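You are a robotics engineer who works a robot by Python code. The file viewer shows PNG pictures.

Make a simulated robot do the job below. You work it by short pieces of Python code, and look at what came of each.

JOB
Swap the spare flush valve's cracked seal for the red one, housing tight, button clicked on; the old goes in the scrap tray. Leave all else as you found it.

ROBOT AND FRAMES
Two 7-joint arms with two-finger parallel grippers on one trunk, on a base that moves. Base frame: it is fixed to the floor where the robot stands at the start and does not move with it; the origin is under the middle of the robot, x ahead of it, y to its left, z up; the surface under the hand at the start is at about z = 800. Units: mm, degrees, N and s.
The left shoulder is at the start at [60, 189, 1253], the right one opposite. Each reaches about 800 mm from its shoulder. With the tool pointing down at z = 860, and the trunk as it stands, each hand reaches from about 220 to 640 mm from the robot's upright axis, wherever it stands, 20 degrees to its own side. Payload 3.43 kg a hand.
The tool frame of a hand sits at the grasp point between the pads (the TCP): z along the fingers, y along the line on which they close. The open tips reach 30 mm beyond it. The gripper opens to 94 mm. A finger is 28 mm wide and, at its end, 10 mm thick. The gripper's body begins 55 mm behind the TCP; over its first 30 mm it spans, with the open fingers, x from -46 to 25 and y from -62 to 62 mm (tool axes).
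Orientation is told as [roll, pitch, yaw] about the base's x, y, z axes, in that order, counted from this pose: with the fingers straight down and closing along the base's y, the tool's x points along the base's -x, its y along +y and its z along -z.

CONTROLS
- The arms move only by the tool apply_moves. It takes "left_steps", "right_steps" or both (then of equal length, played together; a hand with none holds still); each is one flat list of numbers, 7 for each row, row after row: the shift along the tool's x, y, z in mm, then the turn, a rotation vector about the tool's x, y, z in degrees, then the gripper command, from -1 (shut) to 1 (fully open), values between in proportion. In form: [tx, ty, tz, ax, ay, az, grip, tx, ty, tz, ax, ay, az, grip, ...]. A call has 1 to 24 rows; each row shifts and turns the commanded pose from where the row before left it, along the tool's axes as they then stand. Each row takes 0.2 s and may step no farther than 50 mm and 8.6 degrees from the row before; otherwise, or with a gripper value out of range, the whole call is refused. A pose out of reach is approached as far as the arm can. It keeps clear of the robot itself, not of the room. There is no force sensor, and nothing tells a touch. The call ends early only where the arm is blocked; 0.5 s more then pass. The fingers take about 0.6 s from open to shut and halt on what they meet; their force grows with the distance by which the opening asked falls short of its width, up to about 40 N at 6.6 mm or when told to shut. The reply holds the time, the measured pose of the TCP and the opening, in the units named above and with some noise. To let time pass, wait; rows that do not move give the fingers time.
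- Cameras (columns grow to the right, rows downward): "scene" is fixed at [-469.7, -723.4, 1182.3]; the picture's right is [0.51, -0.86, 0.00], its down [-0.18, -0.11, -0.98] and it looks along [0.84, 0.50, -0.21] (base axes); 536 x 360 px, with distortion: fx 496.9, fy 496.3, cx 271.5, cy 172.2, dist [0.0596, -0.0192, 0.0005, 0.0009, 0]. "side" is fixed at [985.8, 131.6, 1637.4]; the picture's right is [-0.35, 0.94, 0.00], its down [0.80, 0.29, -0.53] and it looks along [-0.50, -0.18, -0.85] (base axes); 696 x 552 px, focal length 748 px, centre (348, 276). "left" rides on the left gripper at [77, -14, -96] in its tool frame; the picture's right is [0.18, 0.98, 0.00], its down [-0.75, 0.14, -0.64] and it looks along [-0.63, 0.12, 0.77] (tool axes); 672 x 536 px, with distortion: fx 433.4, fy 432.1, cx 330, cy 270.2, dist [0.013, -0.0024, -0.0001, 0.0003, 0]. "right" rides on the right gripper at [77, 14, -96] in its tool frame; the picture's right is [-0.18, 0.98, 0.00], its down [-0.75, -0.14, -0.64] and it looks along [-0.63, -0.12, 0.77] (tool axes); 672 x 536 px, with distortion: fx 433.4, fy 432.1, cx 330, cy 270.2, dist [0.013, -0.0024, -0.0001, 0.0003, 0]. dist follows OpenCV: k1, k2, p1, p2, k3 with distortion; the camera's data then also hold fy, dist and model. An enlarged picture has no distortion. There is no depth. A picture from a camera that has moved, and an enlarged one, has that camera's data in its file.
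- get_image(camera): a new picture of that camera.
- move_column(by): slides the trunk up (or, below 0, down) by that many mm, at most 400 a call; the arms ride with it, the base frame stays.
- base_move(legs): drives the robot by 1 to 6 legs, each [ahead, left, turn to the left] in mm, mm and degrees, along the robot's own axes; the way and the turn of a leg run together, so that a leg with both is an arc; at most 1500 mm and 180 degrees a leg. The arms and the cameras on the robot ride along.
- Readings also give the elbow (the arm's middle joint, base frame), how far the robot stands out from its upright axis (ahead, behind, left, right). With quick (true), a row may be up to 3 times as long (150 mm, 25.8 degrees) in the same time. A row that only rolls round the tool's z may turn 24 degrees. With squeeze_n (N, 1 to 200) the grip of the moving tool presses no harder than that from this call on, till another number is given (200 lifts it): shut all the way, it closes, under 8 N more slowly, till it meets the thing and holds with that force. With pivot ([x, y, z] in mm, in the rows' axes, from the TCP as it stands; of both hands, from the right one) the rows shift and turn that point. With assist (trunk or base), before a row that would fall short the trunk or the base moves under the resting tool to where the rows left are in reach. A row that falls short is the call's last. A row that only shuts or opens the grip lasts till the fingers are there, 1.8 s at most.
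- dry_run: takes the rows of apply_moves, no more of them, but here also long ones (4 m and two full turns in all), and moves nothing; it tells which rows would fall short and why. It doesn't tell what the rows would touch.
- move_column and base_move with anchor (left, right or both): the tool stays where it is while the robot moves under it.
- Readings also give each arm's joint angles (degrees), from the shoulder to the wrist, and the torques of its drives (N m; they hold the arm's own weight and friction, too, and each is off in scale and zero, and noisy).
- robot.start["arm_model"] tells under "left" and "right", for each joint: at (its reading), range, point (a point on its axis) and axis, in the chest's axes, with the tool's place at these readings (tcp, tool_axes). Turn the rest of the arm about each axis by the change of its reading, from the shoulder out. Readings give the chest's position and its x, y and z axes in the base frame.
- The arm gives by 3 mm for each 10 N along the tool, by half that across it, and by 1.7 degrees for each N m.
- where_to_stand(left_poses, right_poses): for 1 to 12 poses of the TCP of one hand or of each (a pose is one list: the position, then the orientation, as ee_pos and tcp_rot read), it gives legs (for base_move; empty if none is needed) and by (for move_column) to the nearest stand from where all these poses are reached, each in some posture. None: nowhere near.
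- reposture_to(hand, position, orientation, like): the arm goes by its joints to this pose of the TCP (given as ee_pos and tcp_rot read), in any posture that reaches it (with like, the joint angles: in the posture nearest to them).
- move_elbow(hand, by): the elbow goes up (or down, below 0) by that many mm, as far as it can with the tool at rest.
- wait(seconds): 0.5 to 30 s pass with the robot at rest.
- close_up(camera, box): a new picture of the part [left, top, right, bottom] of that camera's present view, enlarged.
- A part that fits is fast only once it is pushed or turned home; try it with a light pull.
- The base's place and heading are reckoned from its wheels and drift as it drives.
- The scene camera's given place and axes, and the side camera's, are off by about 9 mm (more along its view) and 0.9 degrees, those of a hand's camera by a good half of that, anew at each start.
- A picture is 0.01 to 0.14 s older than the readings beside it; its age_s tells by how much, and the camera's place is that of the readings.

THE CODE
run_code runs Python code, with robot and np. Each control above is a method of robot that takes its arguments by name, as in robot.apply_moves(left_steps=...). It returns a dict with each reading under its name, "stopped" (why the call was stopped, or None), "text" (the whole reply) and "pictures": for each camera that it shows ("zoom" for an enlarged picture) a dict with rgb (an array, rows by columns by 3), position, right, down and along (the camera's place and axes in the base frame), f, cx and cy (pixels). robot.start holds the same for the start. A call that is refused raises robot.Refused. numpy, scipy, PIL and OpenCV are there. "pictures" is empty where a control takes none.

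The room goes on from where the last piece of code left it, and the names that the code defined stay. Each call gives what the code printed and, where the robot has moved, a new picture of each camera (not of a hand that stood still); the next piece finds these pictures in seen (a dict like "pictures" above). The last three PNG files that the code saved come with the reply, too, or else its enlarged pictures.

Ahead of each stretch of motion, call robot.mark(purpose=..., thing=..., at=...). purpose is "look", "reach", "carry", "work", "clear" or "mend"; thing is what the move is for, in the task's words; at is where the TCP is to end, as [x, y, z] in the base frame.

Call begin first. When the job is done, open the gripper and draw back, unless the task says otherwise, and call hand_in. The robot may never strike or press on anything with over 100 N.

Request:
begin()

```text
The code runs in /workdir/runs/start0.
time_s: 0.0
left_ee_pos: [510.2, 261.4, 990.4]
left_tcp_rot: [-0.1, 0.1, 0.0]
left_grip_width: 94.1
left_joint angles: [9.2, 50.6, 8.6, 87.9, 0.0, 32.8, -9.2]
left_joint torques: [0.69, -16.97, -7.82, -2.68, 0.02, 0.16, 0.12]
left_elbow: [336.1, 232.9, 1403.7]
right_ee_pos: [469.6, -192.7, 1035.3]
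right_tcp_rot: [0.1, 0.1, -0.1]
right_grip_width: 94.1
right_joint angles: [0.6, 33.8, 18.6, 95.9, 0.0, 31.6, -0.6]
right_joint torques: [-1.02, -11.94, -9.37, -3.36, -0.15, -0.02, 0.13]
right_elbow: [296.0, -190.0, 1455.5]
trunk travel left (down, up): [-825.0, 165.0]
robot x, y, heading: [1.2, 2.1, 0.1]
stands out: [557.0, 230.0, 323.0, 255.0]
chest position: [1.6, 0.5, 1252.9]
chest axes: [[1.0, 0.0, -0.0023], [0.0, 1.0, -0.0002], [0.0023, 0.0002, 1.0]]
at 0 s; pictures: scene, right, left, side
```

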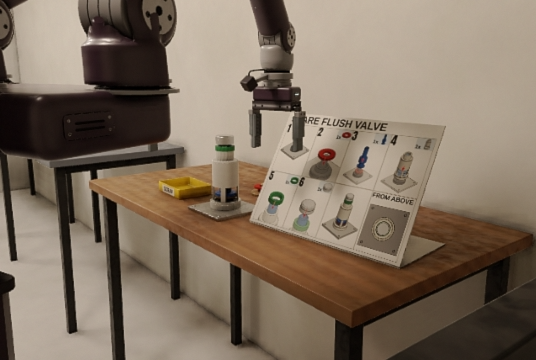

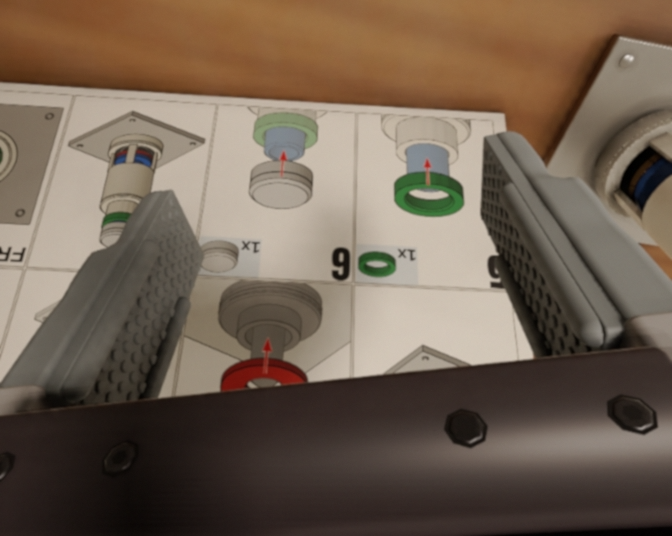

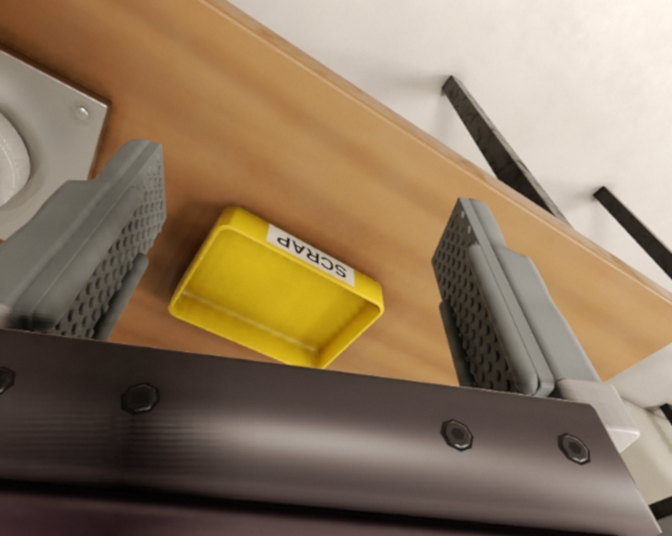

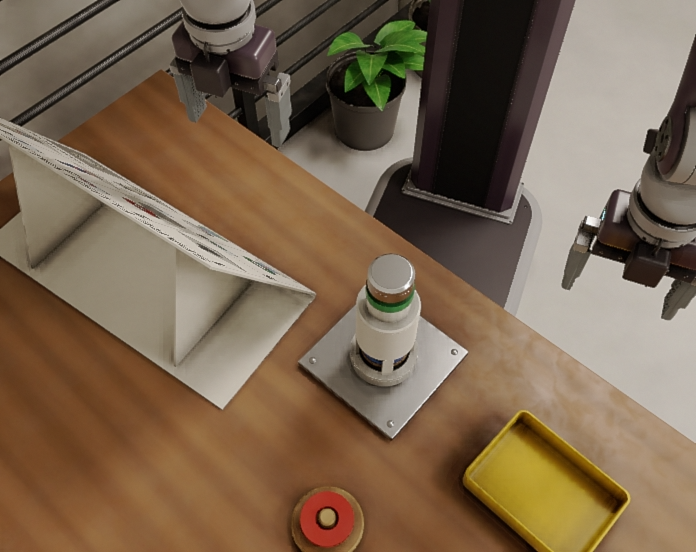

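```python
from PIL import Image
def save(p,name): Image.fromarray(p['rgb']).save(name)
def zoom(cam,box,name):
    r=robot.close_up(camera=cam,box=box); p=r['pictures']['zoom']; save(p,name); return p
z1=zoom('scene',[245,105,455,275],'board.png')
z2=zoom('scene',[180,125,280,225],'valve.png')
z3=zoom('side',[290,240,480,445],'valve2.png')
print(z1['rgb'].shape, {k:v for k,v in z1.items() if k!='rgb'})
print(robot.start.keys())
print(robot.start['arm_model'])
```

```text
(357, 536, 3) {'position': array([-469.7, -723.4, 1182.3]), 'right': array([ 0.51  , -0.8602,  0.    ]), 'down': array([-0.1777, -0.1054, -0.9784]), 'along': array([ 0.8416,  0.499 , -0.2066]), 'f': 1045.3, 'cx': 104.4, 'cy': 141.4, 'age_s': 0.053}
dict_keys(['stopped', 'text', 'time_s', 'left_ee_pos', 'left_tcp_rot', 'left_grip_width', 'left_joint angles', 'left_joint torques', 'left_elbow', 'right_ee_pos', 'right_tcp_rot', 'right_grip_width', 'right_joint angles', 'right_joint torques', 'right_elbow', 'trunk travel left (down, up)', 'robot x, y, heading', 'stands out', 'chest position', 'chest axes', 'pictures', 'arm_model'])
{'left': {'at': [9.2, 50.64, 8.64, 87.85, 0.02, 32.8, -9.22], 'range': [[-129.0, 129.0], [-18.0, 155.0], [-26.0, 95.0], [2.0, 147.0], [-164.0, 164.0], [-115.0, 55.0], [-172.0, 172.0]], 'point': [[57.4, 188.6, -99.4], [57.2, 188.5, 0.6], [178.1, 208.1, 101.5], [330.2, 232.8, 153.2], [405.4, 245.0, 99.5], [504.3, 261.0, -54.8], [504.6, 261.0, -124.8]], 'axis': [[-0.0023, -0.0002, 1.0], [-0.1599, 0.9871, -0.0001], [-0.1599, 0.9871, -0.0001], [-0.1599, 0.9871, -0.0001], [-0.5376, -0.0869, 0.8387], [-0.1601, 0.9871, -0.0003], [-0.0034, -0.0002, 1.0]], 'slides': [False, False, False, False, False, False, False], 'tcp': [505.0, 261.0, -259.8], 'tool_axes': [[-1.0, 0.0001, -0.0034], [0.0001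, 1.0, 0.0002], [0.0034, 0.0002, -1.0]]}, 'right': {'at': [0.61, 33.82, 18.58, 95.94, 0.0, 31.58, -0.62], 'range': [[-129.0, 129.0], [-18.0, 155.0], [-26.0, 95.0], [2.0, 147.0], [-164.0, 164.0], [-115.0, 55.0], [-172.0, 172.0]], 'point': [[57.4, -189.1, -99.5], [57.2, -189.1, 0.5], [145.2, -190.1, 132.6], [292.0, -191.7, 202.3], [367.1, -192.4, 147.0], [463.9, -193.4, -9.4], [464.2, -193.4, -79.4]], 'axis': [[0.0023, 0.0002, -1.0], [0.0106, 0.9999, 0.0003], [0.0106, 0.9999, 0.0003], [0.0106, 0.9999, 0.0003], [0.5267, -0.0054, -0.8501], [0.0106, 0.9999, 0.0003], [0.0035, 0.0002, -1.0]], 'slides': [False, False, False, False, False, False, False], 'tcp': [464.7, -193.4, -214.4], 'tool_axes': [[-1.0, -0.0001, -0.0035], [-0.0002, 1.0, 0.0002], [0.0035, 0.0002, -1.0]]}}
at 0 s; pictures: board.png, valve.png, valve2.png
```

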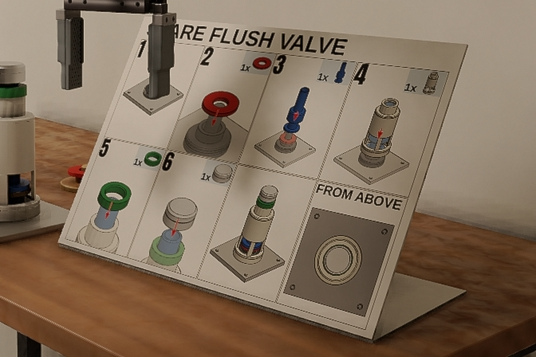

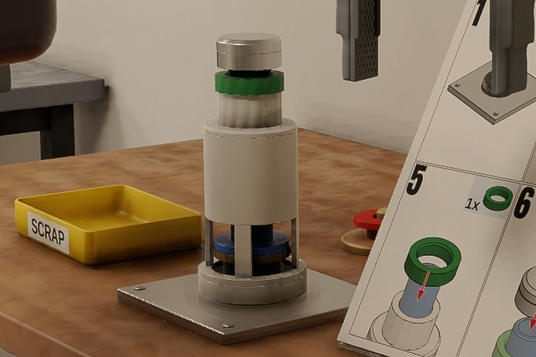

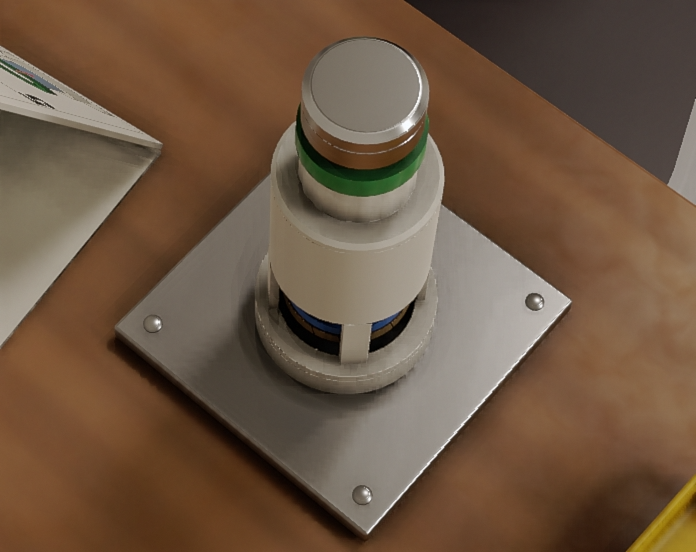

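```python
z=zoom('scene',[275,115,365,185],'b1.png')
z=zoom('scene',[340,125,430,195],'b2.png')
z=zoom('scene',[255,170,345,240],'b3.png')
```

```text
at 0 s; pictures: b1.png, b2.png, b3.png
```

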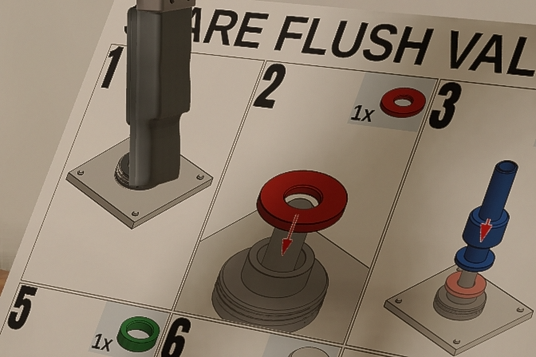

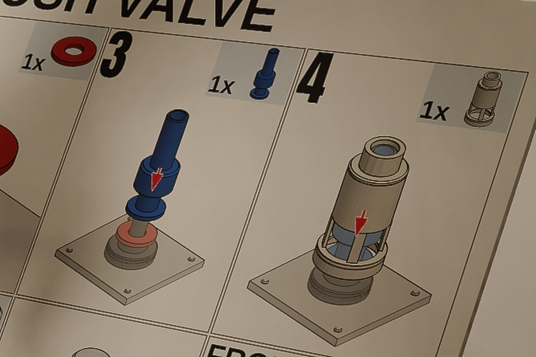

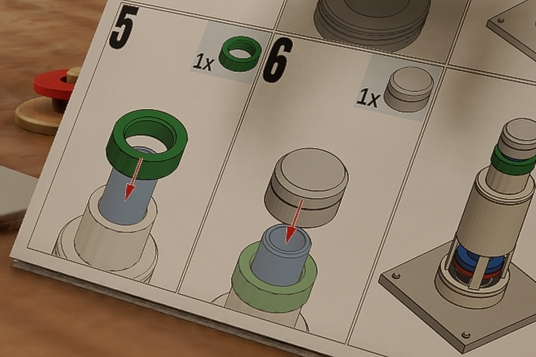

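```python
z=zoom('scene',[315,180,425,270],'b4.png')
z=zoom('scene',[195,128,260,175],'v1.png')
z=zoom('scene',[195,175,270,222],'v2.png')
```

```text
at 0 s; pictures: b4.png, v1.png, v2.png
```

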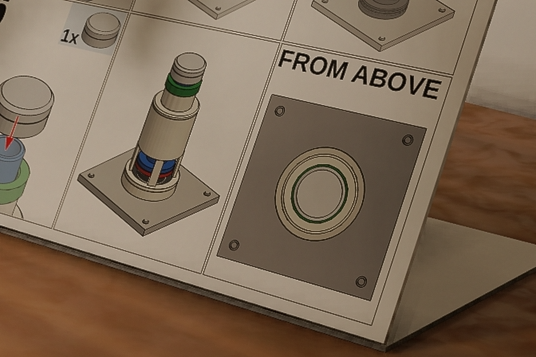

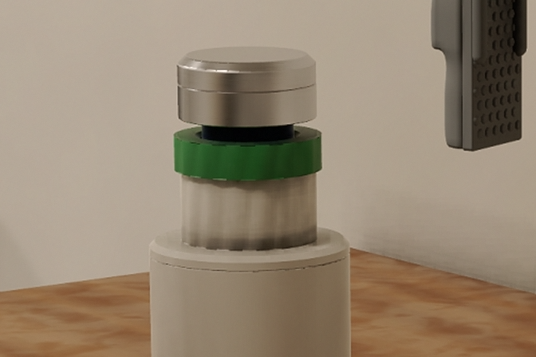

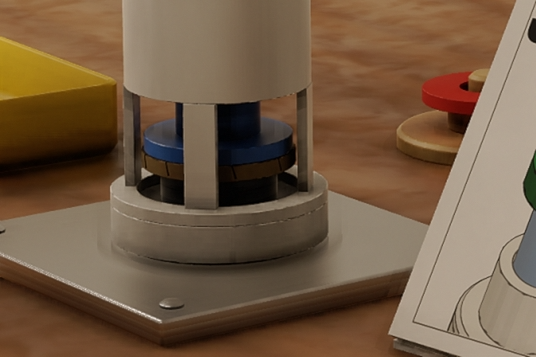

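```python
z=zoom('side',[275,470,385,552],'s1.png')
z=zoom('right',[180,90,500,330],'r1.png')
z=zoom('right',[520,20,672,270],'r2.png')
```

```text
at 0 s; pictures: s1.png, r1.png, r2.png
```

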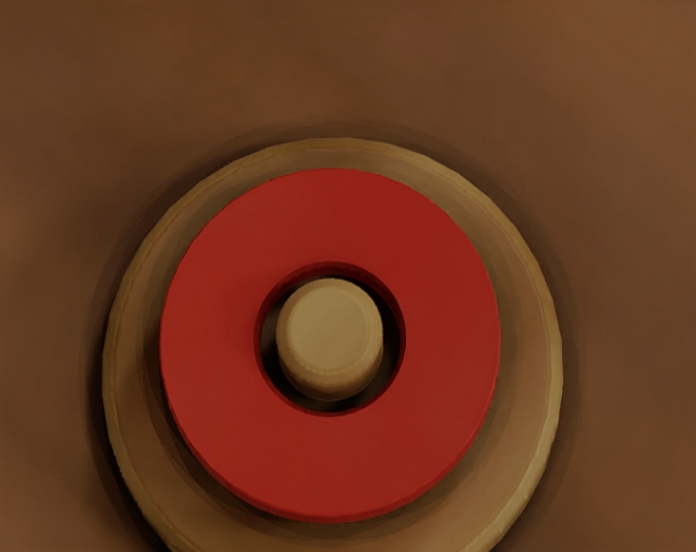

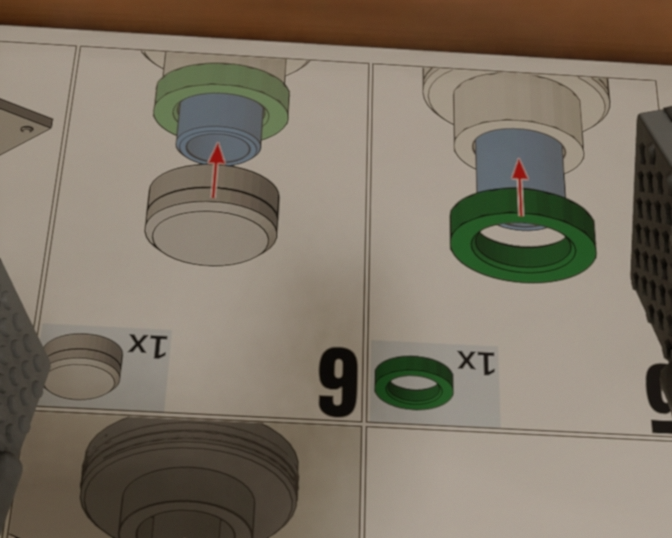

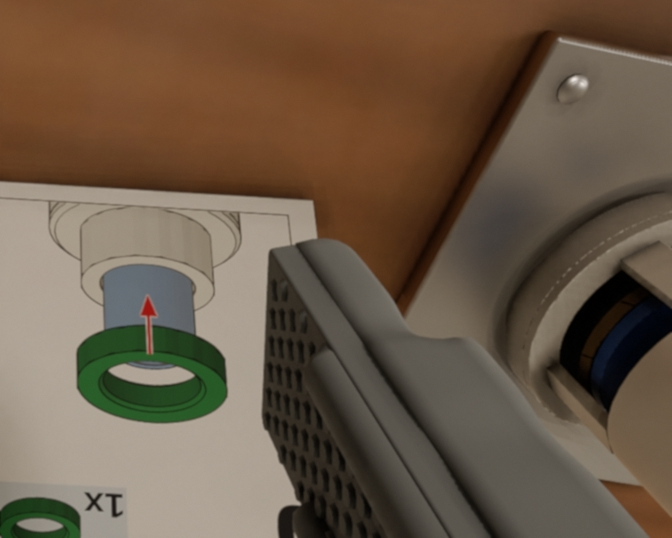

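```python
import cv2
from scipy.spatial.transform import Rotation as Rot
from scipy.optimize import least_squares
np.set_printoptions(precision=1,suppress=True,linewidth=160)
S=robot.start['pictures']
for k,p in S.items(): print(k,{a:b for a,b in p.items() if a!='rgb'})
def camR(p): return np.array([p['right'],p['down'],p['along']],float)
def ray(p,u,v):
    f=p['f']; fy=p.get('fy',f)
    if 'dist' in p and p['dist'] is not None:
        K=np.array([[f,0,p['cx']],[0,fy,p['cy']],[0,0,1.]])
        x,y=cv2.undistortPoints(np.array([[[u,v]]],float),K,np.array(p['dist'],float))[0,0]
    else: x,y=(u-p['cx'])/f,(v-p['cy'])/fy
    d=camR(p).T@np.array([x,y,1.]); return np.array(p['position'],float),d/np.linalg.norm(d)
def proj(p,X):
    X=np.atleast_2d(np.array(X,float)); c=(X-np.array(p['position']))@camR(p).T
    x,y=c[:,0]/c[:,2],c[:,1]/c[:,2]
    if 'dist' in p and p['dist'] is not None:
        k1,k2,p1,p2,k3=p['dist']; r2=x*x+y*y; s=1+k1*r2+k2*r2**2+k3*r2**3
        x,y=x*s+2*p1*x*y+p2*(r2+2*x*x), y*s+p1*(r2+2*y*y)+2*p2*x*y
    return np.c_[p['f']*x+p['cx'],p.get('fy',p['f'])*y+p['cy']]
def onz(p,u,v,z):
    o,d=ray(p,u,v); return o+d*(z-o[2])/d[2]
def tri(*obs):
    A=np.zeros((3,3));b=np.zeros(3);rs=[ray(*o) for o in obs]
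    for o,d in rs:
        M=np.eye(3)-np.outer(d,d);A+=M;b+=M@o
    X=np.linalg.solve(A,b)
    return X,[round(float(np.linalg.norm(np.cross(X-o,d))),1) for o,d in rs]
zs=zoom('scene',[195,128,260,175],'v1.png'); zd=z3
print('button top',tri((zs,247,55),(z3,364,85)))
for n,(u,v) in dict(sL=(153,323),sB=(362,494),sR=(535,301)).items(): print(n,onz(z3,u,v,808))
for n,(u,v) in dict(seal=(327,517),t1=(523,410),t2=(631,497),t3=(463,481),bd1=(316,294),bd2=(222,408)).items(): print(n,onz(S['side'],u,v,820),onz(S['side'],u,v,800))
```

```text
scene {'position': array([-469.7, -723.4, 1182.3]), 'right': array([ 0.5, -0.9,  0. ]), 'down': array([-0.2, -0.1, -1. ]), 'along': array([ 0.8,  0.5, -0.2]), 'f': 496.9, 'cx': 271.5, 'cy': 172.2, 'fy': 496.3, 'dist': array([ 0.1, -0. ,  0. ,  0. ,  0. ]), 'model': 'radial', 'age_s': 0.053}
right {'position': array([ 392.5, -177.6, 1131.7]), 'right': array([ 0.2,  1. , -0. ]), 'down': array([ 0.8, -0.1,  0.6]), 'along': array([ 0.6, -0.1, -0.8]), 'f': 433.4, 'cx': 330.0, 'cy': 270.2, 'fy': 432.1, 'dist': array([ 0., -0., -0.,  0.,  0.]), 'model': 'radial', 'age_s': 0.043}
left {'position': array([ 432.3,  246.2, 1086. ]), 'right': array([-0.2,  1. ,  0. ]), 'down': array([0.8, 0.1, 0.6]), 'along': array([ 0.6,  0.1, -0.8]), 'f': 433.4, 'cx': 330.0, 'cy': 270.2, 'fy': 432.1, 'dist': array([ 0., -0., -0.,  0.,  0.]), 'model': 'radial', 'age_s': 0.027}
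side {'position': array([ 985.8,  131.6, 1637.4]), 'right': array([-0.3,  0.9,  0. ]), 'down': array([ 0.8,  0.3, -0.5]), 'along': array([-0.5, -0.2, -0.8]), 'f': 748.1, 'cx': 348.0, 'cy': 276.0, 'age_s': 0.058}
button top (array([ 590.7,   39.7, 1005.6]), [7.7, 7.7])
sL [628.2 -46.2 808. ]
sB [672.7  68.6 808. ]
sR [557.7 113.4 808. ]
seal [800.6  39.4 820. ] [796.   37.1 800. ]
t1 [608.6 208.8 820. ] [599.3 210.6 800. ]
t2 [666.4 342.  820. ] [658.6 347.1 800. ]
t3 [712.6 165.8 820. ] [705.9 166.6 800. ]
bd1 [546.2 -73.6 820. ] [535.4 -78.6 800. ]
bd2 [ 726.8 -119.6  820. ] [ 720.5 -125.7  800. ]
at 0 s; pictures: v1.png
```

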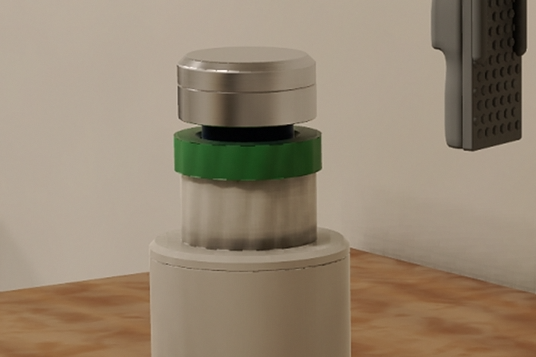

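```python
zA=zoom('side',[160,20,310,155],'a.png')
zB=zoom('side',[550,190,696,330],'b.png')
zC=zoom('scene',[235,80,325,160],'c.png')
def tool_R(rpy): return Rot.from_euler('xyz',rpy,degrees=True).as_matrix()@np.diag([-1.,1,-1])
st=robot.start
for h,ps in (('right',(zA,zC)),('left',(zB,))):
    R=tool_R(st[h+'_tcp_rot']); P=np.array(st[h+'_ee_pos'])
    pts=np.array([[x,y,30] for y in(-57,-47,47,57) for x in(-14,14)])
    for p in ps: print(h,proj(p,P+pts@R.T).tolist())
```

```text
right [[151.46909937139628, 414.8132007594875], [196.1605975682195, 346.44890019718866], [183.63510442966628, 423.9580381492225], [227.90806840720518, 355.3015755925853], [492.9638198018105, 511.9005972867168], [533.0997401812963, 440.40324612555605], [526.6312036323019, 521.4722786288635], [566.3045921003917, 449.662307330236]]
right [[392.39199796505477, 316.5515780400923], [365.7777651158017, 324.82056513801626], [373.9696023540305, 314.7827364837561], [347.0707262617075, 322.9731596583586], [208.789782953579, 298.9228594627245], [179.5118752953935, 306.4259582624223], [192.02472895772232, 297.31314893276783], [162.52275549737675, 304.7482051314105]]
left [[173.9896621785864, 385.18090369234824], [194.80588711201642, 302.5413715932724], [211.05093176947014, 396.28593228799343], [231.27337680795404, 313.2674128529938], [567.9521904246145, 503.2277269684978], [582.3083033935187, 416.51595388375557], [606.851744839662, 514.8835787217041], [620.552249871187, 427.7644974844884]]
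at 0 s; pictures: a.png, b.png, c.png
```

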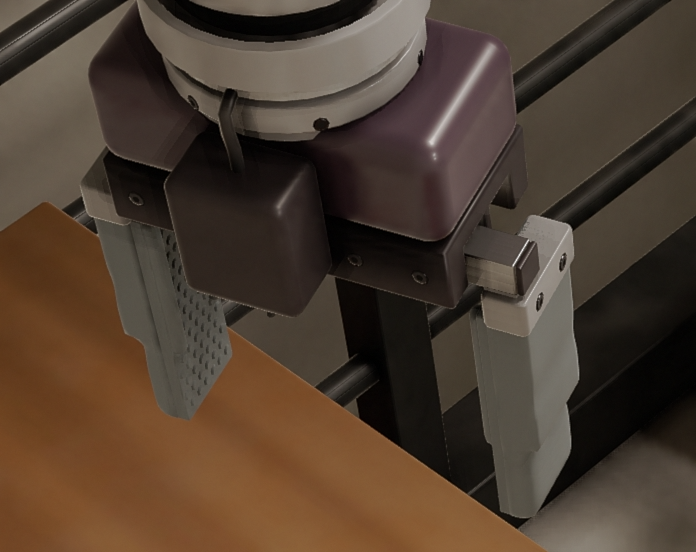

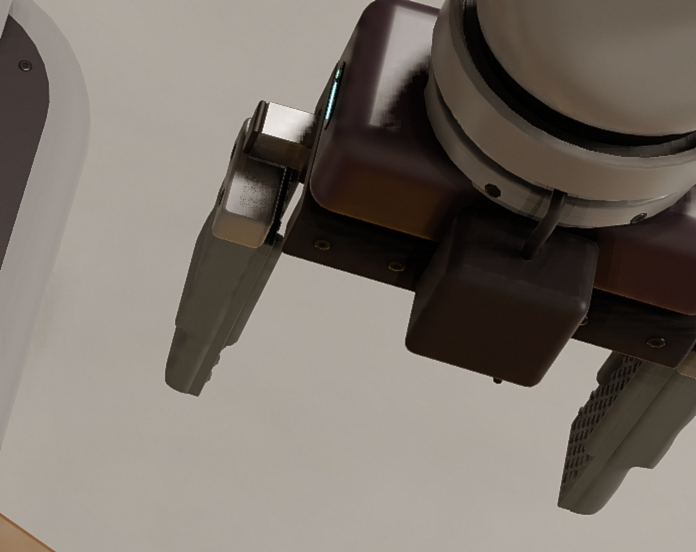

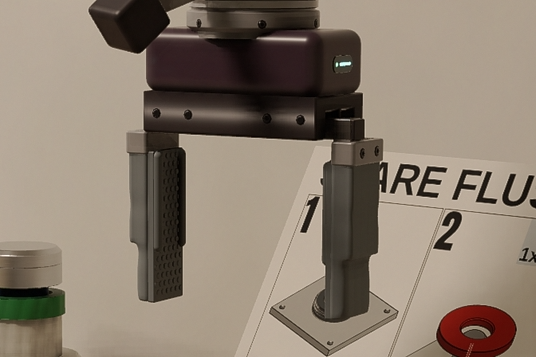

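```python
def overlay(p,pts,name,color=(0,255,0),lines=None):
    im=p['rgb'].copy()
    for u,v in proj(p,pts):
        if abs(u)<5000 and abs(v)<5000: cv2.circle(im,(int(round(u)),int(round(v))),2,color,-1)
    Image.fromarray(im).save(name)
def fingerpts(h,r,w=None):
    R=tool_R(r[h+'_tcp_rot']); P=np.array(r[h+'_ee_pos']); w=w or r[h+'_grip_width']
    pts=np.array([[x,y,30] for y in(-w/2,w/2) for x in(-14,14)])
    return P+pts@R.T
zL1=zoom('left',[70,120,230,280],'a.png'); overlay(zL1,fingerpts('left',st),'a.png')
zL2=zoom('left',[390,170,550,330],'b.png'); overlay(zL2,fingerpts('left',st),'b.png')
zL3=zoom('left',[0,30,160,190],'c.png')
print(proj(zL1,fingerpts('left',st)),proj(zL2,fingerpts('left',st)))
```

```text
[[ 469.7  352. ]
 [ 464.   100.5]
 [1334.5  481.2]
 [1435.4  265.4]] [[-599.7  184.1]
 [-605.4  -67. ]
 [ 263.8  313.2]
 [ 364.5   97.7]]
at 0 s; pictures: a.png, b.png, c.png
```

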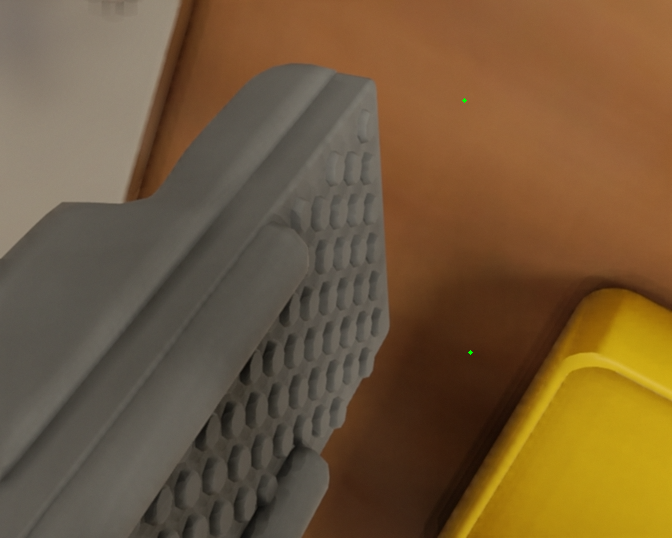

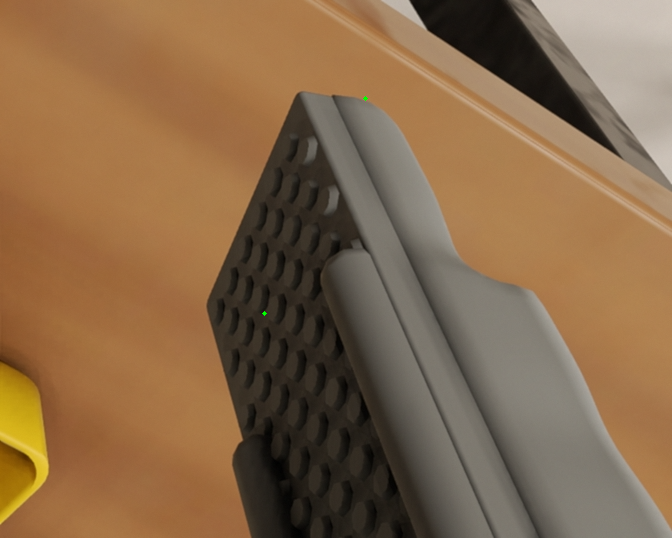

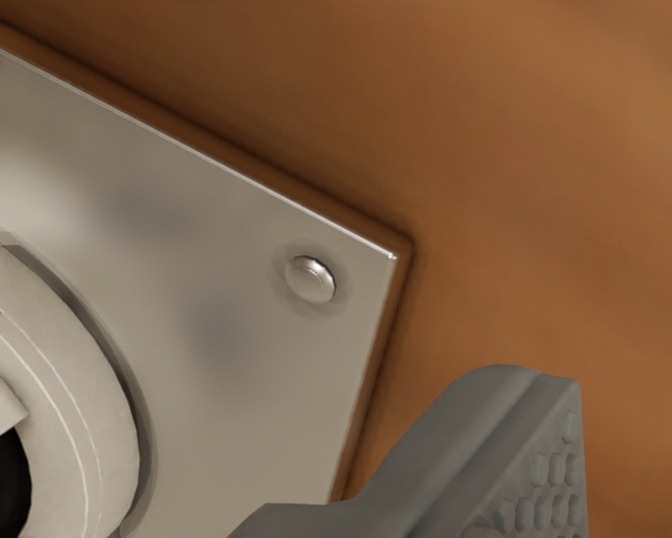

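```python
zR1=zoom('right',[90,160,250,320],'a.png'); overlay(zR1,fingerpts('right',st),'a.png')
zR2=zoom('right',[430,100,590,260],'b.png'); overlay(zR2,fingerpts('right',st),'b.png')
zR3=zoom('right',[480,10,672,170],'c.png')
print(proj(zR1,fingerpts('right',st)),proj(zR2,fingerpts('right',st)))
```

```text
[[ 473.9  337.9]
 [ 373.5  121. ]
 [1337.3  209.1]
 [1343.3  -43.1]] [[-663.9  539.5]
 [-764.4  322.3]
 [ 200.9  410.5]
 [ 206.9  157.8]]
at 0 s; pictures: a.png, b.png, c.png
```

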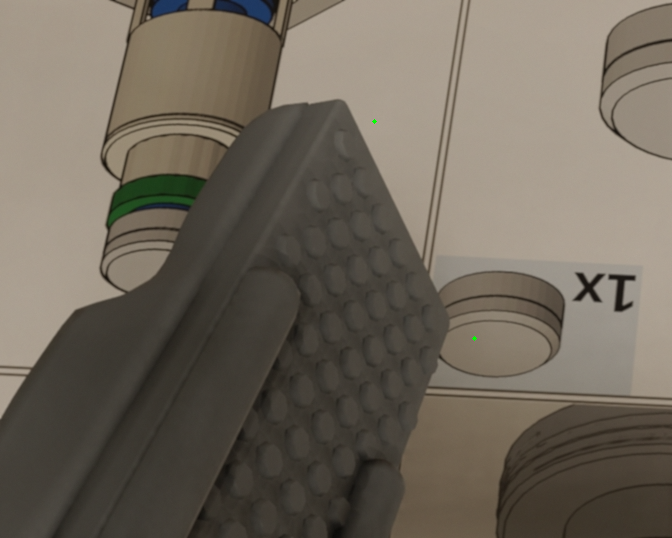

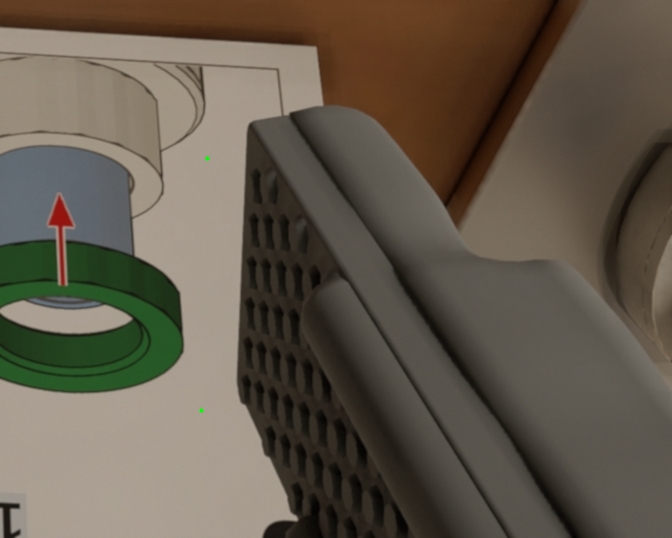

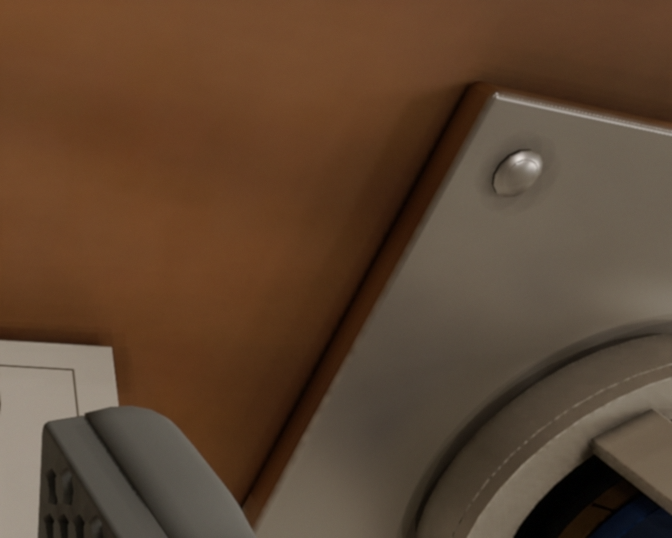

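```python
CAMS=['scene','side','left','right']
CORR={c:np.zeros(6) for c in CAMS}
def cor(p,cam,c=None):
    c=CORR[cam] if c is None else c
    R=camR(p); q=dict(p)
    q['position']=np.array(p['position'])+R.T@c[:3]
    R2=Rot.from_rotvec(np.radians(c[3:])).as_matrix()@R
    q['right'],q['down'],q['along']=R2
    return q
OBS=[] # (cam,pic,u,v,func(params)->X, sigma px)
def fin(h,r,sx,sy):
    R=tool_R(r[h+'_tcp_rot']); P=np.array(r[h+'_ee_pos']); w=r[h+'_grip_width']
    return lambda g: P+R@np.array([sx*g['fx'],sy*(w/2+g['fy']),g['fz']])
def plate(k,kind):
    def f(g):
        a=np.radians(g['pyaw']+90*k); r=g['rs'] if kind=='s' else g['rc']
        return np.array([g['vx']+r*np.cos(a),g['vy']+r*np.sin(a),g['pz']+(1.5 if kind=='s' else 0)])
    return f
def free(n): return lambda g: np.array([g[n+'x'],g[n+'y'],g[n+'z']])
def axis(zn): return lambda g: np.array([g['vx'],g['vy'],g[zn]])
G=dict(fx=13.8,fy=1.,fz=30.,vx=593.,vy=34.,pz=808.,pyaw=23.,rs=87.,rc=104.,btop=1005.,bdx=535.,bdy=-78.,bdz=803.)
GP=dict(fx=(13.8,.5),fy=(1,1),fz=(30,.5))
for cam,p,u,v,h,sx,sy in [('left',zL1,375,80,'left',1,-1),('left',zL1,390,330,'left',-1,-1),('left',zL2,300,92,'left',1,1),('left',zL2,207,305,'left',-1,1),
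  ('right',zR1,343,99,'right',1,-1),('right',zR1,449,318,'right',-1,-1),('right',zR2,249,123,'right',1,1),('right',zR2,237,385,'right',-1,1),
  ('side',zA,190,418,'right',-1,-1),('side',zA,232,354,'right',1,-1),('side',zA,501,513,'right',-1,1),
  ('side',zB,199,396,'left',-1,-1),('side',zB,558,506,'left',-1,1),('side',zB,572,424,'left',1,1),
  ('scene',zC,153,303,'right',1,1),('scene',zC,183,296,'right',-1,1)]:
    OBS.append((cam,p,u,v,fin(h,st,sx,sy),3.))
# k: 0=B(far), 1=R(left near), 2=F(near right), 3=L
for cam,p,u,v,k,kind in [('side',z3,153,323,3,'s'),('side',z3,362,494,0,'s'),('side',z3,535,301,1,'s'),('side',z3,116,329,3,'c'),('side',z3,368,532,0,'c'),('side',z3,571,302,1,'c'),
  ('left',zL3,310,279,1,'s'),('left',zL3,394,257,1,'c'),('right',zR3,518,172,2,'s'),('right',zR3,496,94,2,'c'),
  ('scene',z2,140,288,1,'s'),('scene',z2,227,325,2,'s'),('scene',z2,117,290,1,'c'),('scene',z2,228,337,2,'c')]:
    OBS.append((cam,p,u,v,plate(k,kind),1.5))
OBS+= [('side',z3,364,85,axis('btop'),1.5),('scene',zs,247,55,axis('btop'),2)]
def solve(verbose=True):
    keys=list(G); x0=np.r_[np.concatenate([CORR[c] for c in CAMS]),[G[k] for k in keys]]
    def res(x,full=False):
        cs={c:x[6*i:6*i+6] for i,c in enumerate(CAMS)}; g=dict(zip(keys,x[24:])); r=[]
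        for cam,p,u,v,f,s in OBS: r+=list((proj(cor(p,cam,cs[cam]),f(g))[0]-(u,v))/s)
        if full: return np.array(r).reshape(-1,2)
        for c in CAMS:
            k=1 if c in('scene','side') else .55
            r+=list(cs[c]/(k*np.array([5,5,8,.55,.55,.55])))
        for k in keys:
            m,s=GP.get(k,(G[k],100)); r.append((g[k]-m)/s)
        return np.array(r)
    o=least_squares(res,x0,loss='soft_l1',f_scale=2)
    for i,c in enumerate(CAMS): CORR[c]=o.x[6*i:6*i+6]
    sd=np.sqrt(np.diag(np.linalg.inv(o.jac.T@o.jac)))
    G.update(zip(keys,o.x[24:]))
    if verbose:
        for c in CAMS: print(c,np.round(CORR[c],2).tolist())
        print({k:(round(G[k],1),round(s,1)) for k,s in zip(keys,sd[24:])})
        print(np.round(np.linalg.norm(res(o.x,True),axis=1),1))
solve()
```

```text
scene [1.66, 0.79, 6.1, -0.01, -0.51, 0.07]
side [3.39, -0.58, -7.76, 0.11, 0.19, 0.35]
left [7.66, 2.72, 0.11, -0.53, 0.1, 0.39]
right [0.86, -0.54, 6.72, 0.78, 0.42, 0.11]
{'fx': (np.float64(13.7), np.float64(0.1)), 'fy': (np.float64(1.0), np.float64(0.3)), 'fz': (np.float64(30.0), np.float64(0.5)), 'vx': (np.float64(595.8), np.float64(0.6)), 'vy': (np.float64(35.9), np.float64(0.5)), 'pz': (np.float64(809.0), np.float64(1.1)), 'pyaw': (np.float64(24.2), np.float64(0.2)), 'rs': (np.float64(87.5), np.float64(0.3)), 'rc': (np.float64(104.5), np.float64(0.3)), 'btop': (np.float64(1005.5), np.float64(1.2)), 'bdx': (np.float64(535.0), np.float64(100.0)), 'bdy': (np.float64(-78.0), np.float64(100.0)), 'bdz': (np.float64(803.0), np.float64(100.0))}
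[1.  0.4 0.3 0.7 0.2 0.6 0.4 0.3 0.8 0.  0.6 0.8 0.2 0.6 0.7 0.3 0.3 0.6 0.5 1.4 1.8 0.6 0.3 0.8 0.3 0.3 0.4 1.5 0.9 2.9 1.4 0.4]
at 0 s; pictures: none, as the robot has not moved
```

```python
zv2=zoom('scene',[195,175,270,222],'v2.png')
def onaxisplane(p,u,v,ax,off=0):
    o,d=ray(p,u,v); n=np.array([o[0]-ax[0],o[1]-ax[1],0]); n/=np.linalg.norm(n)
    X0=np.array([ax[0],ax[1],0])+off*n; X=o+d*((X0-o)@n)/(d@n); t=np.array([-n[1],n[0],0])
    return (X-X0)@t, X[2]
V=np.array([G['vx'],G['vy']])
def prof(p,name,ul,ur,vs,ax):
    a=onaxisplane(p,ul,vs[0],ax)[0]; b=onaxisplane(p,ur,vs[0],ax)[0]; r=abs(b-a)/2
    print(name,'D %.1f off %.1f'%(2*r,(a+b)/2),'z front',[round(onaxisplane(p,(ul+ur)/2,v,ax,r)[1],1) for v in vs])
c1=cor(zs,'scene'); c2=cor(zv2,'scene')
prof(c1,'button',177,316,[72,92,127],V); prof(c1,'green',174,322,[145,180],V); prof(c1,'stem',202,294,[130],V)
prof(c1,'neck',181,317,[180,250],V); prof(c1,'body',149,350,[262,270],V)
prof(c2,'body',123,312,[104],V); prof(c2,'flange',143,294,[150,165],V); prof(c2,'oldseal',143,296,[165,181],V); prof(c2,'seat',160,278,[181],V); prof(c2,'collar',111,328,[212,226,265],V);prof(c2,'bstem',176,261,[110,140],V)
zq=zoom('side',[275,470,385,552],'s1.png'); cq=cor(zq,'side')
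zr=zoom('scene',[235,170,285,205],'s2.png')
cs=cor(S['side'],'side'); cc=cor(S['scene'],'scene')
for z in (820,830): 
    print('red',z,onz(cq,330,343,z),np.linalg.norm(onz(cq,160,343,z)-onz(cq,501,343,z)),np.linalg.norm(onz(cq,254,340,z)-onz(cq,406,340,z)))
print('table',[onz(cs,u,v,801) for u,v in((165,70),(400,236),(696,447),(0,185))])
print('tray',[onz(cs,u,v,827) for u,v in((523,408),(633,497),(461,481))])
print('board TL',tri((cs,0,119),(cc,306,111)),'TR',onz(cc,446,125,1030))
print('board foot',[onz(cs,u,v,803) for u,v in((316,294),(222,408),(0,257))],[onz(cc,u,v,803) for u,v in((249,221),(399,268),(446,244))])
print('table scene',[onz(cc,u,v,801) for u,v in((90,180),(354,310),(533,235))])
```

```text
button D 47.9 off 0.0 z front [np.float64(1002.9), np.float64(996.1), np.float64(984.0)]
green D 51.2 off 0.1 z front [np.float64(978.1), np.float64(966.0)]
stem D 31.8 off 0.2 z front [np.float64(981.8)]
neck D 47.1 off 0.3 z front [np.float64(965.7), np.float64(941.4)]
body D 70.0 off 0.0 z front [np.float64(939.3), np.float64(936.6)]
body D 70.6 off -0.1 z front [np.float64(871.2)]
flange D 56.6 off -0.0 z front [np.float64(852.1), np.float64(846.4)]
oldseal D 57.4 off 0.3 z front [np.float64(846.5), np.float64(840.4)]
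seat D 44.3 off -0.1 z front [np.float64(838.7)]
collar D 81.6 off 0.0 z front [np.float64(831.9), np.float64(826.6), np.float64(811.8)]
bstem D 31.8 off 0.2 z front [np.float64(864.2), np.float64(852.7)]
red 820 [805.3  43.6 820. ] 58.177952482993895 25.941196387112864
red 830 [807.5  44.7 830. ] 57.47216182312918 25.62648860977927
table [array([ 236.9, -459.3,  801. ]), array([411.5,  -4.2, 801. ]), array([573.7, 412.7, 801. ]), array([ 529.2, -570. ,  801. ])]
tray [array([609.5, 210.8, 827. ]), array([667.9, 347. , 827. ]), array([716.9, 167.1, 827. ])]
board TL (array([ 620.7, -264. , 1113.9]), [76.1, 76.1]) TR [ 916.  -455.7 1030. ]
board foot [array([539. , -77.2, 803. ]), array([ 724.9, -123.2,  803. ]), array([ 635.1, -496.5,  803. ])] [array([540.5, -74. , 803. ]), array([ 438.1, -481.5,  803. ]), array([ 622.9, -530.6,  803. ])]
table scene [array([661.2, 645.5, 801. ]), array([ 237.7, -467.3,  801. ]), array([ 795.4, -686.3,  801. ])]
at 0 s; pictures: v2.png, s1.png, s2.png
```

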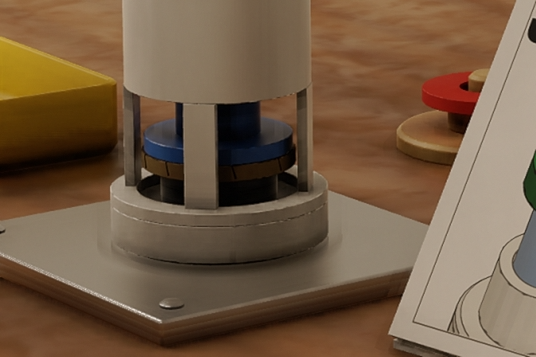

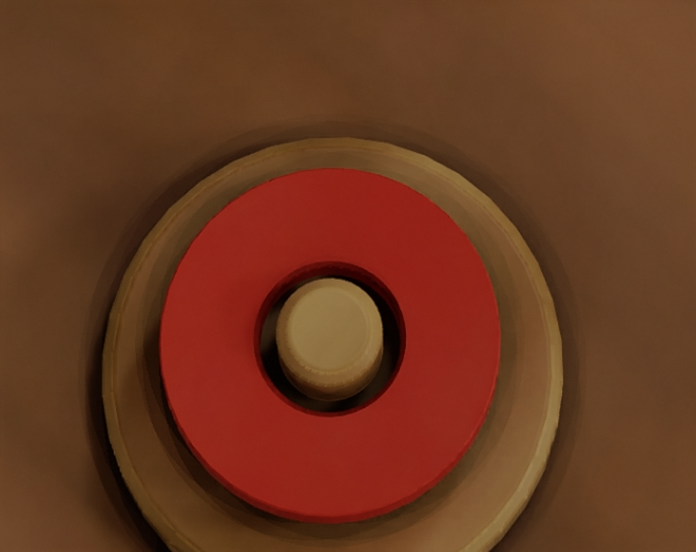

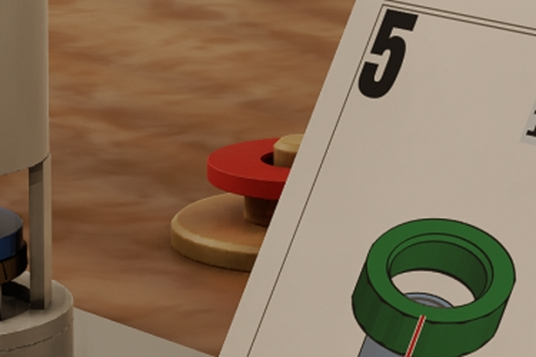

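```python
AM=robot.start['arm_model']
def fk(h,q):
    m=AM[h]; T=np.eye(4); pts=[]
    for i in range(7):
        a=np.array(m['axis'][i]); p=np.array(m['point'][i]); R=Rot.from_rotvec(a/np.linalg.norm(a)*np.radians(q[i]-m['at'][i])).as_matrix()
        pts.append((T@np.r_[p,1])[:3]); M=np.eye(4); M[:3,:3]=R; M[:3,3]=p-R@p; T=T@M
    return (T@np.r_[m['tcp'],1])[:3], T[:3,:3]@np.array(m['tool_axes']).T, pts
def ik(h,P,R,chest,q0=None):
    m=AM[h]; lo,hi=np.array(m['range']).T; q0=np.array(m['at'] if q0 is None else q0)
    def r(q):
        p,Rq,_=fk(h,q); return np.r_[p+chest-P,200*Rot.from_matrix(R.T@Rq).as_rotvec(),.01*(q-q0)]
    o=least_squares(r,np.clip(q0,lo+4,hi-4),bounds=(lo+3,hi-3)); return o.x,round(float(np.linalg.norm(o.fun[:6])),1)
for bx,up in((220,40),(250,60),(270,70),(290,80)):
    ch=np.array([bx,0,1253+up]); print(bx,up)
    for h,P in(('right',[596,36,1165]),('right',[596,36,950]),('right',[450,-90,830]),('right',[560,-200,1250]),('left',[596,36,866]),('left',[596,36,1100]),('left',[807,45,850]),('left',[690,257,850]),('left',[540,200,832])):
        print('  ',h,P,*ik(h,np.array(P),tool_R([0,0,0]),ch))
# board top corners
n=np.cross([724.9-539,-123.2+77.2,0],[0,0,1]); n/=np.linalg.norm(n)
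for (u,v),X0 in(((306,111),[540,-75,803]),((446,125),[438,-481,803])):
    o,d=ray(cc,u,v); print('board top',o+d*((np.array(X0)-o)@n)/(d@n))
print('column foot',[onz(cs,u,v,300) for u,v in((405,190),(512,220),(385,165),(541,215))])
cr=cor(zr,'scene'); RS=onz(cq,330,343,830)[:2]
for u,v in((283,167),(207,165),(207,182),(283,140),(171,222),(171,243)): print(onaxisplane(cr,u,v,RS))
```

```text
220 40
   right [596, 36, 1165] [-35.2  22.4  14.4 101.1   0.1  42.2  35.1] 0.0
   right [596, 36, 950] [-35.2  49.6  25.   89.6   0.2  15.9  35. ] 0.0
   right [450, -90, 830] [-29.9  57.7  50.1  95.6  -0.1 -23.4  30. ] 0.0
   right [560, -200, 1250] [  2.2  -1.8  11.2 121.1  -0.   49.8  -2.2] 0.0
   left [596, 36, 866] [-25.6  64.8  20.8  91.5   1.3   3.   24.3] 0.0
   left [596, 36, 1100] [-25.6  27.9  12.5 113.5   0.2  26.1  25.4] 0.0
   left [807, 45, 850] [-15.2 108.8 -12.3  30.4   0.1  52.   15.1] 5.3
   left [690, 257, 850] [ 9.4 74.5 14.1 76.  -0.  15.6 -9.4] 0.0
   left [540, 200, 832] [  2.5  64.4  33.1  96.8  -0.  -14.2  -2.5] 0.0
250 60
   right [596, 36, 1165] [-37.9  20.2  17.2 106.5   0.1  36.2  37.8] 0.0
   right [596, 36, 950] [-38.   50.   28.1  91.8   0.4  10.3  37.6] 0.0
   right [450, -90, 830] [-34.9  62.   52.9  93.1  -0.1 -27.9  35. ] 0.0
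   right [560, -200, 1250] [  2.5  -5.4  12.9 128.4  -0.   44.3  -2.4] 0.0
   left [596, 36, 866] [-27.9  66.7  23.1  93.   -1.3  -2.7  29.2] 0.0
   left [596, 36, 1100] [-27.8  27.   15.6 118.2   0.2  19.3  27.6] 0.0
   left [807, 45, 850] [-16.  101.6  -4.1  39.1   0.1  43.5  16. ] 0.0
   left [690, 257, 850] [ 10.1  74.7  17.3  78.8  -0.1   9.4 -10.1] 0.0
   left [540, 200, 832] [  2.8  67.4  36.6  96.   -0.  -19.8  -2.8] 0.0
270 70
   right [596, 36, 1165] [-39.9  18.8  18.7 109.8   0.1  32.8  39.8] 0.0
   right [596, 36, 950] [-40.   50.1  29.8  93.4   0.7   6.8  39.3] 0.0
   right [450, -90, 830] [-39.   64.4  54.5  91.7  -0.1 -30.5  39.2] 0.0
   right [560, -200, 1250] [  2.7  -7.8  13.6 133.   -0.   41.3  -2.6] 0.0
   left [596, 36, 866] [-29.6  66.5  26.8  92.6  -0.7  -5.8  30.3] 0.0
   left [596, 36, 1100] [-29.6  26.3  17.4 121.2   0.3  15.2  29.3] 0.0
   left [807, 45, 850] [-16.7  97.2  -0.4  46.5   0.1  36.8  16.6] 0.0
   left [690, 257, 850] [ 10.7  74.5  19.5  80.7  -0.2   5.5 -10.5] 0.0
   left [540, 200, 832] [  3.1  69.1  38.9  95.6  -0.  -23.4  -3.1] 0.0
290 80
   right [596, 36, 1165] [-42.1  17.7  20.3 112.8   0.2  29.3  42. ] 0.0
   right [596, 36, 950] [-42.2  51.4  29.7  95.9   1.6   3.1  40.6] 0.0
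   right [450, -90, 830] [-44.1  67.   55.9  90.2  -0.2 -32.9  44.2] 0.0
   right [560, -200, 1250] [  2.9 -10.1  14.3 137.5  -0.   38.4  -2.9] 0.0
   left [596, 36, 866] [-31.6  67.3  29.   92.9  -0.5  -9.1  32. ] 0.0
   left [596, 36, 1100] [-31.5  25.9  19.3 123.8   0.4  11.   31.1] 0.0
   left [807, 45, 850] [-17.4  94.4   2.6  51.9   0.1  31.2  17.3] 0.0
   left [690, 257, 850] [ 11.3  74.7  21.6  82.2  -0.6   1.6 -10.7] 0.0
   left [540, 200, 832] [  3.4  71.   41.1  94.8   0.  -26.8  -3.4] 0.0
board top [ 746.4 -126.1 1065.3]
board top [ 589.9 -518.6 1065.5]
column foot [array([ -56.2, -117.4,  300. ]), array([-59.6, 131.4, 300. ]), array([-109.9, -184.3,  300. ]), array([-95.8, 188.5, 300. ])]
(np.float64(-6.061721766618251), np.float64(822.3905167651102))
(np.float64(-28.923105755190765), np.float64(823.0262677313906))
(np.float64(-28.944843552443796), np.float64(817.7639566118224))
(np.float64(-6.053063462636573), np.float64(830.7363922054258))
(np.float64(-39.84745457241943), np.float64(805.3625144821076))
(np.float64(-39.884004986024124), np.float64(798.8305471958665))
at 0 s; pictures: none, as the robot has not moved
```

```python
LAST=robot.start
def upd(r):
    global LAST
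    LAST=r
    if r.get('stopped'): print('STOPPED',r['stopped'])
    return r
def pose(h,r=None):
    r=r or LAST; return np.array(r[h+'_ee_pos'],float),tool_R(r[h+'_tcp_rot'])
def show(r=None,hs=('left','right')):
    r=r or LAST
    for h in hs: print(h,r[h+'_ee_pos'],r[h+'_tcp_rot'],'w',r[h+'_grip_width'],'q',r[h+'_joint angles'],'tq',r[h+'_joint torques'])
GRIP={'left':1.,'right':1.}
def gw(w): return float(np.clip(w/94*2-1,-1,1))
def plan(h,wps,step=40,blend=25,grip=None,slow_end=True,gspan=(0,1),n=None,yspan=(0,1),yaw=None):
    """wps: list of xyz. polyline with rounded corners; yaw goes from the present to `yaw` over yspan"""
    P0,R0=pose(h); pts=[P0]+[np.array(w,float) for w in wps]
    y0=YAW[h]; y1=y0 if yaw is None else yaw
    dense=[pts[0]]
    for i in range(1,len(pts)-1):
        a,b,c=pts[i-1],pts[i],pts[i+1]; bl=blend[i-1] if isinstance(blend,(list,tuple)) else blend
        d=min(bl,np.linalg.norm(b-a)*(1 if i==1 else .5),np.linalg.norm(c-b)*(1 if i==len(pts)-2 else .5))
        s=b+(a-b)/np.linalg.norm(a-b)*d; e=b+(c-b)/np.linalg.norm(c-b)*d
        for t in np.linspace(0,1,12): dense.append((1-t)**2*s+2*t*(1-t)*b+t*t*e)
    dense.append(pts[-1]); dense=np.array(dense); L=np.r_[0,np.cumsum(np.linalg.norm(np.diff(dense,axis=0),axis=1))]
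    N=n or max(1,int(np.ceil(max(L[-1]/step,abs(y1-y0)/7.5/(yspan[1]-yspan[0])))))
    w=np.ones(N)
    if slow_end and N>=2: w=np.r_[.6,w[1:],.4] if n is None else np.r_[.6,w[2:],.45]
    s=np.cumsum(w)/w.sum(); g0=GRIP[h]; g1=g0 if grip is None else grip
    out=[]; e0=Rot.from_matrix(tool_R([0,0,y0]).T@R0).as_rotvec()
    for t in s:
        p=np.array([np.interp(t*L[-1],L,dense[:,k]) for k in range(3)])
        ty=np.clip((t-yspan[0])/(yspan[1]-yspan[0]),0,1); tg=np.clip((t-gspan[0])/(gspan[1]-gspan[0]),0,1)
        out.append((p,tool_R([0,0,y0+(y1-y0)*ty])@Rot.from_rotvec(e0*(1-t)).as_matrix(),g0+(g1-g0)*tg))
    return dict(h=h,poses=out,yaw=y1)
def rows_of(pl):
    P,R=pose(pl['h']); rows=[]
    for p,Rn,g in pl['poses']:
        rows.append(list(R.T@(p-P))+list(np.degrees(Rot.from_matrix(R.T@Rn).as_rotvec()))+[float(g)]); P,R=p,Rn
    return rows
YAW={'left':0.,'right':0.}
def run(*pls,delay=None,dry=False,**kw):
    rs={}
    for pl in pls:
        h=pl['h']; rs[h]=[[0]*6+[GRIP[h]]]*((delay or {}).get(h,0))+rows_of(pl)
    N=max(len(r) for r in rs.values())
    for h in rs: rs[h]=rs[h]+[[0]*6+[rs[h][-1][6]]]*(N-len(rs[h]))
    if dry:
        print(N,robot.dry_run(**{h+'_steps':[float(x) for r in rs[h][:24] for x in r] for h in rs})['text']); return
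    for i in range(0,N,24):
        r=upd(robot.apply_moves(**{h+'_steps':[float(x) for row in rs[h][i:i+24] for x in row] for h in rs},**kw))
        if r['stopped']: break
    for pl in pls: GRIP[pl['h']]=pl['poses'][-1][2]; YAW[pl['h']]=pl['yaw']
    return r
def rel(h,rows,**kw):
    r=upd(robot.apply_moves(**{h+'_steps':[float(x) for row in rows for x in row]},**kw)); GRIP[h]=rows[-1][6]; YAW[h]-=sum(row[5] for row in rows); return r
robot.mark(purpose='reach',thing='button of the flush valve',at=[596,36,1105])
upd(robot.move_column(by=70)); show()
run(plan('right',[[327,36,1105]])); show()
if not LAST['stopped']:
    upd(robot.base_move(legs=[[270,0,0]])); show(); print(LAST['text'])
```

```text
left [509.1, 262.2, 1059.4] [-0.1, 0.2, 0.0] w 94.1 q [9.2, 50.6, 8.6, 87.8, 0.0, 33.0, -9.3] tq [0.61, -17.13, -8.37, -2.94, 0.04, 0.22, 0.05]
right [469.6, -192.3, 1104.8] [0.1, 0.2, -0.1] w 94.1 q [0.6, 34.0, 18.2, 96.1, 0.0, 31.7, -0.6] tq [-1.02, -12.17, -9.48, -2.99, -0.15, 0.04, 0.14]
left [509.2, 262.6, 1059.6] [-0.2, 0.1, 0.0] w 94.1 q [9.2, 50.7, 8.6, 87.7, 0.0, 33.1, -9.2] tq [0.87, -17.9, -7.88, -3.3, 0.07, 0.05, -0.06]
right [327.6, 36.4, 1105.9] [0.0, 0.1, -0.1] w 94.1 q [-40.2, 24.5, 23.8, 108.3, -0.2, 23.5, 40.3] tq [-0.89, -10.31, -8.62, -2.53, -0.06, -0.1, 0.11]
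left [779.8, 259.6, 1059.6] [-0.1, 0.3, -0.2] w 94.1 q [9.3, 50.1, 8.8, 88.4, 0.0, 32.7, -9.3] tq [0.44, -18.35, -7.56, -3.11, 0.02, 0.07, 0.17]
right [596.0, 33.1, 1105.1] [-0.1, 0.1, -0.1] w 94.1 q [-40.5, 24.1, 24.0, 108.9, -0.5, 23.0, 41.0] tq [-1.57, -10.83, -8.51, -2.25, -0.14, -0.02, 0.14]
time_s: 5.5
left_ee_pos: [779.8, 259.6, 1059.6]
left_tcp_rot: [-0.1, 0.3, -0.2]
left_grip_width: 94.1
left_joint angles: [9.3, 50.1, 8.8, 88.4, 0.0, 32.7, -9.3]
left_joint torques: [0.44, -18.35, -7.56, -3.11, 0.02, 0.07, 0.17]
left_elbow: [596.7, 233.6, 1474.7]
right_ee_pos: [596.0, 33.1, 1105.1]
right_tcp_rot: [-0.1, 0.1, -0.1]
right_grip_width: 94.1
right_joint angles: [-40.5, 24.1, 24.0, 108.9, -0.5, 23.0, 41.0]
right_joint torques: [-1.57, -10.83, -8.51, -2.25, -0.14, -0.02, 0.14]
right_elbow: [485.3, -54.9, 1548.6]
trunk travel left (down, up): [-894.0, 96.0]
robot x, y, heading: [266.5, 2.1, 0.1]
stands out: [560.0, 239.0, 325.0, 280.0]
chest position: [273.5, 0.1, 1321.5]
chest axes: [[1.0, -0.0039, -0.006], [0.0039, 1.0, -0.0009], [0.006, 0.0009, 1.0]]
at 6 s; pictures: scene, right, left, side
```

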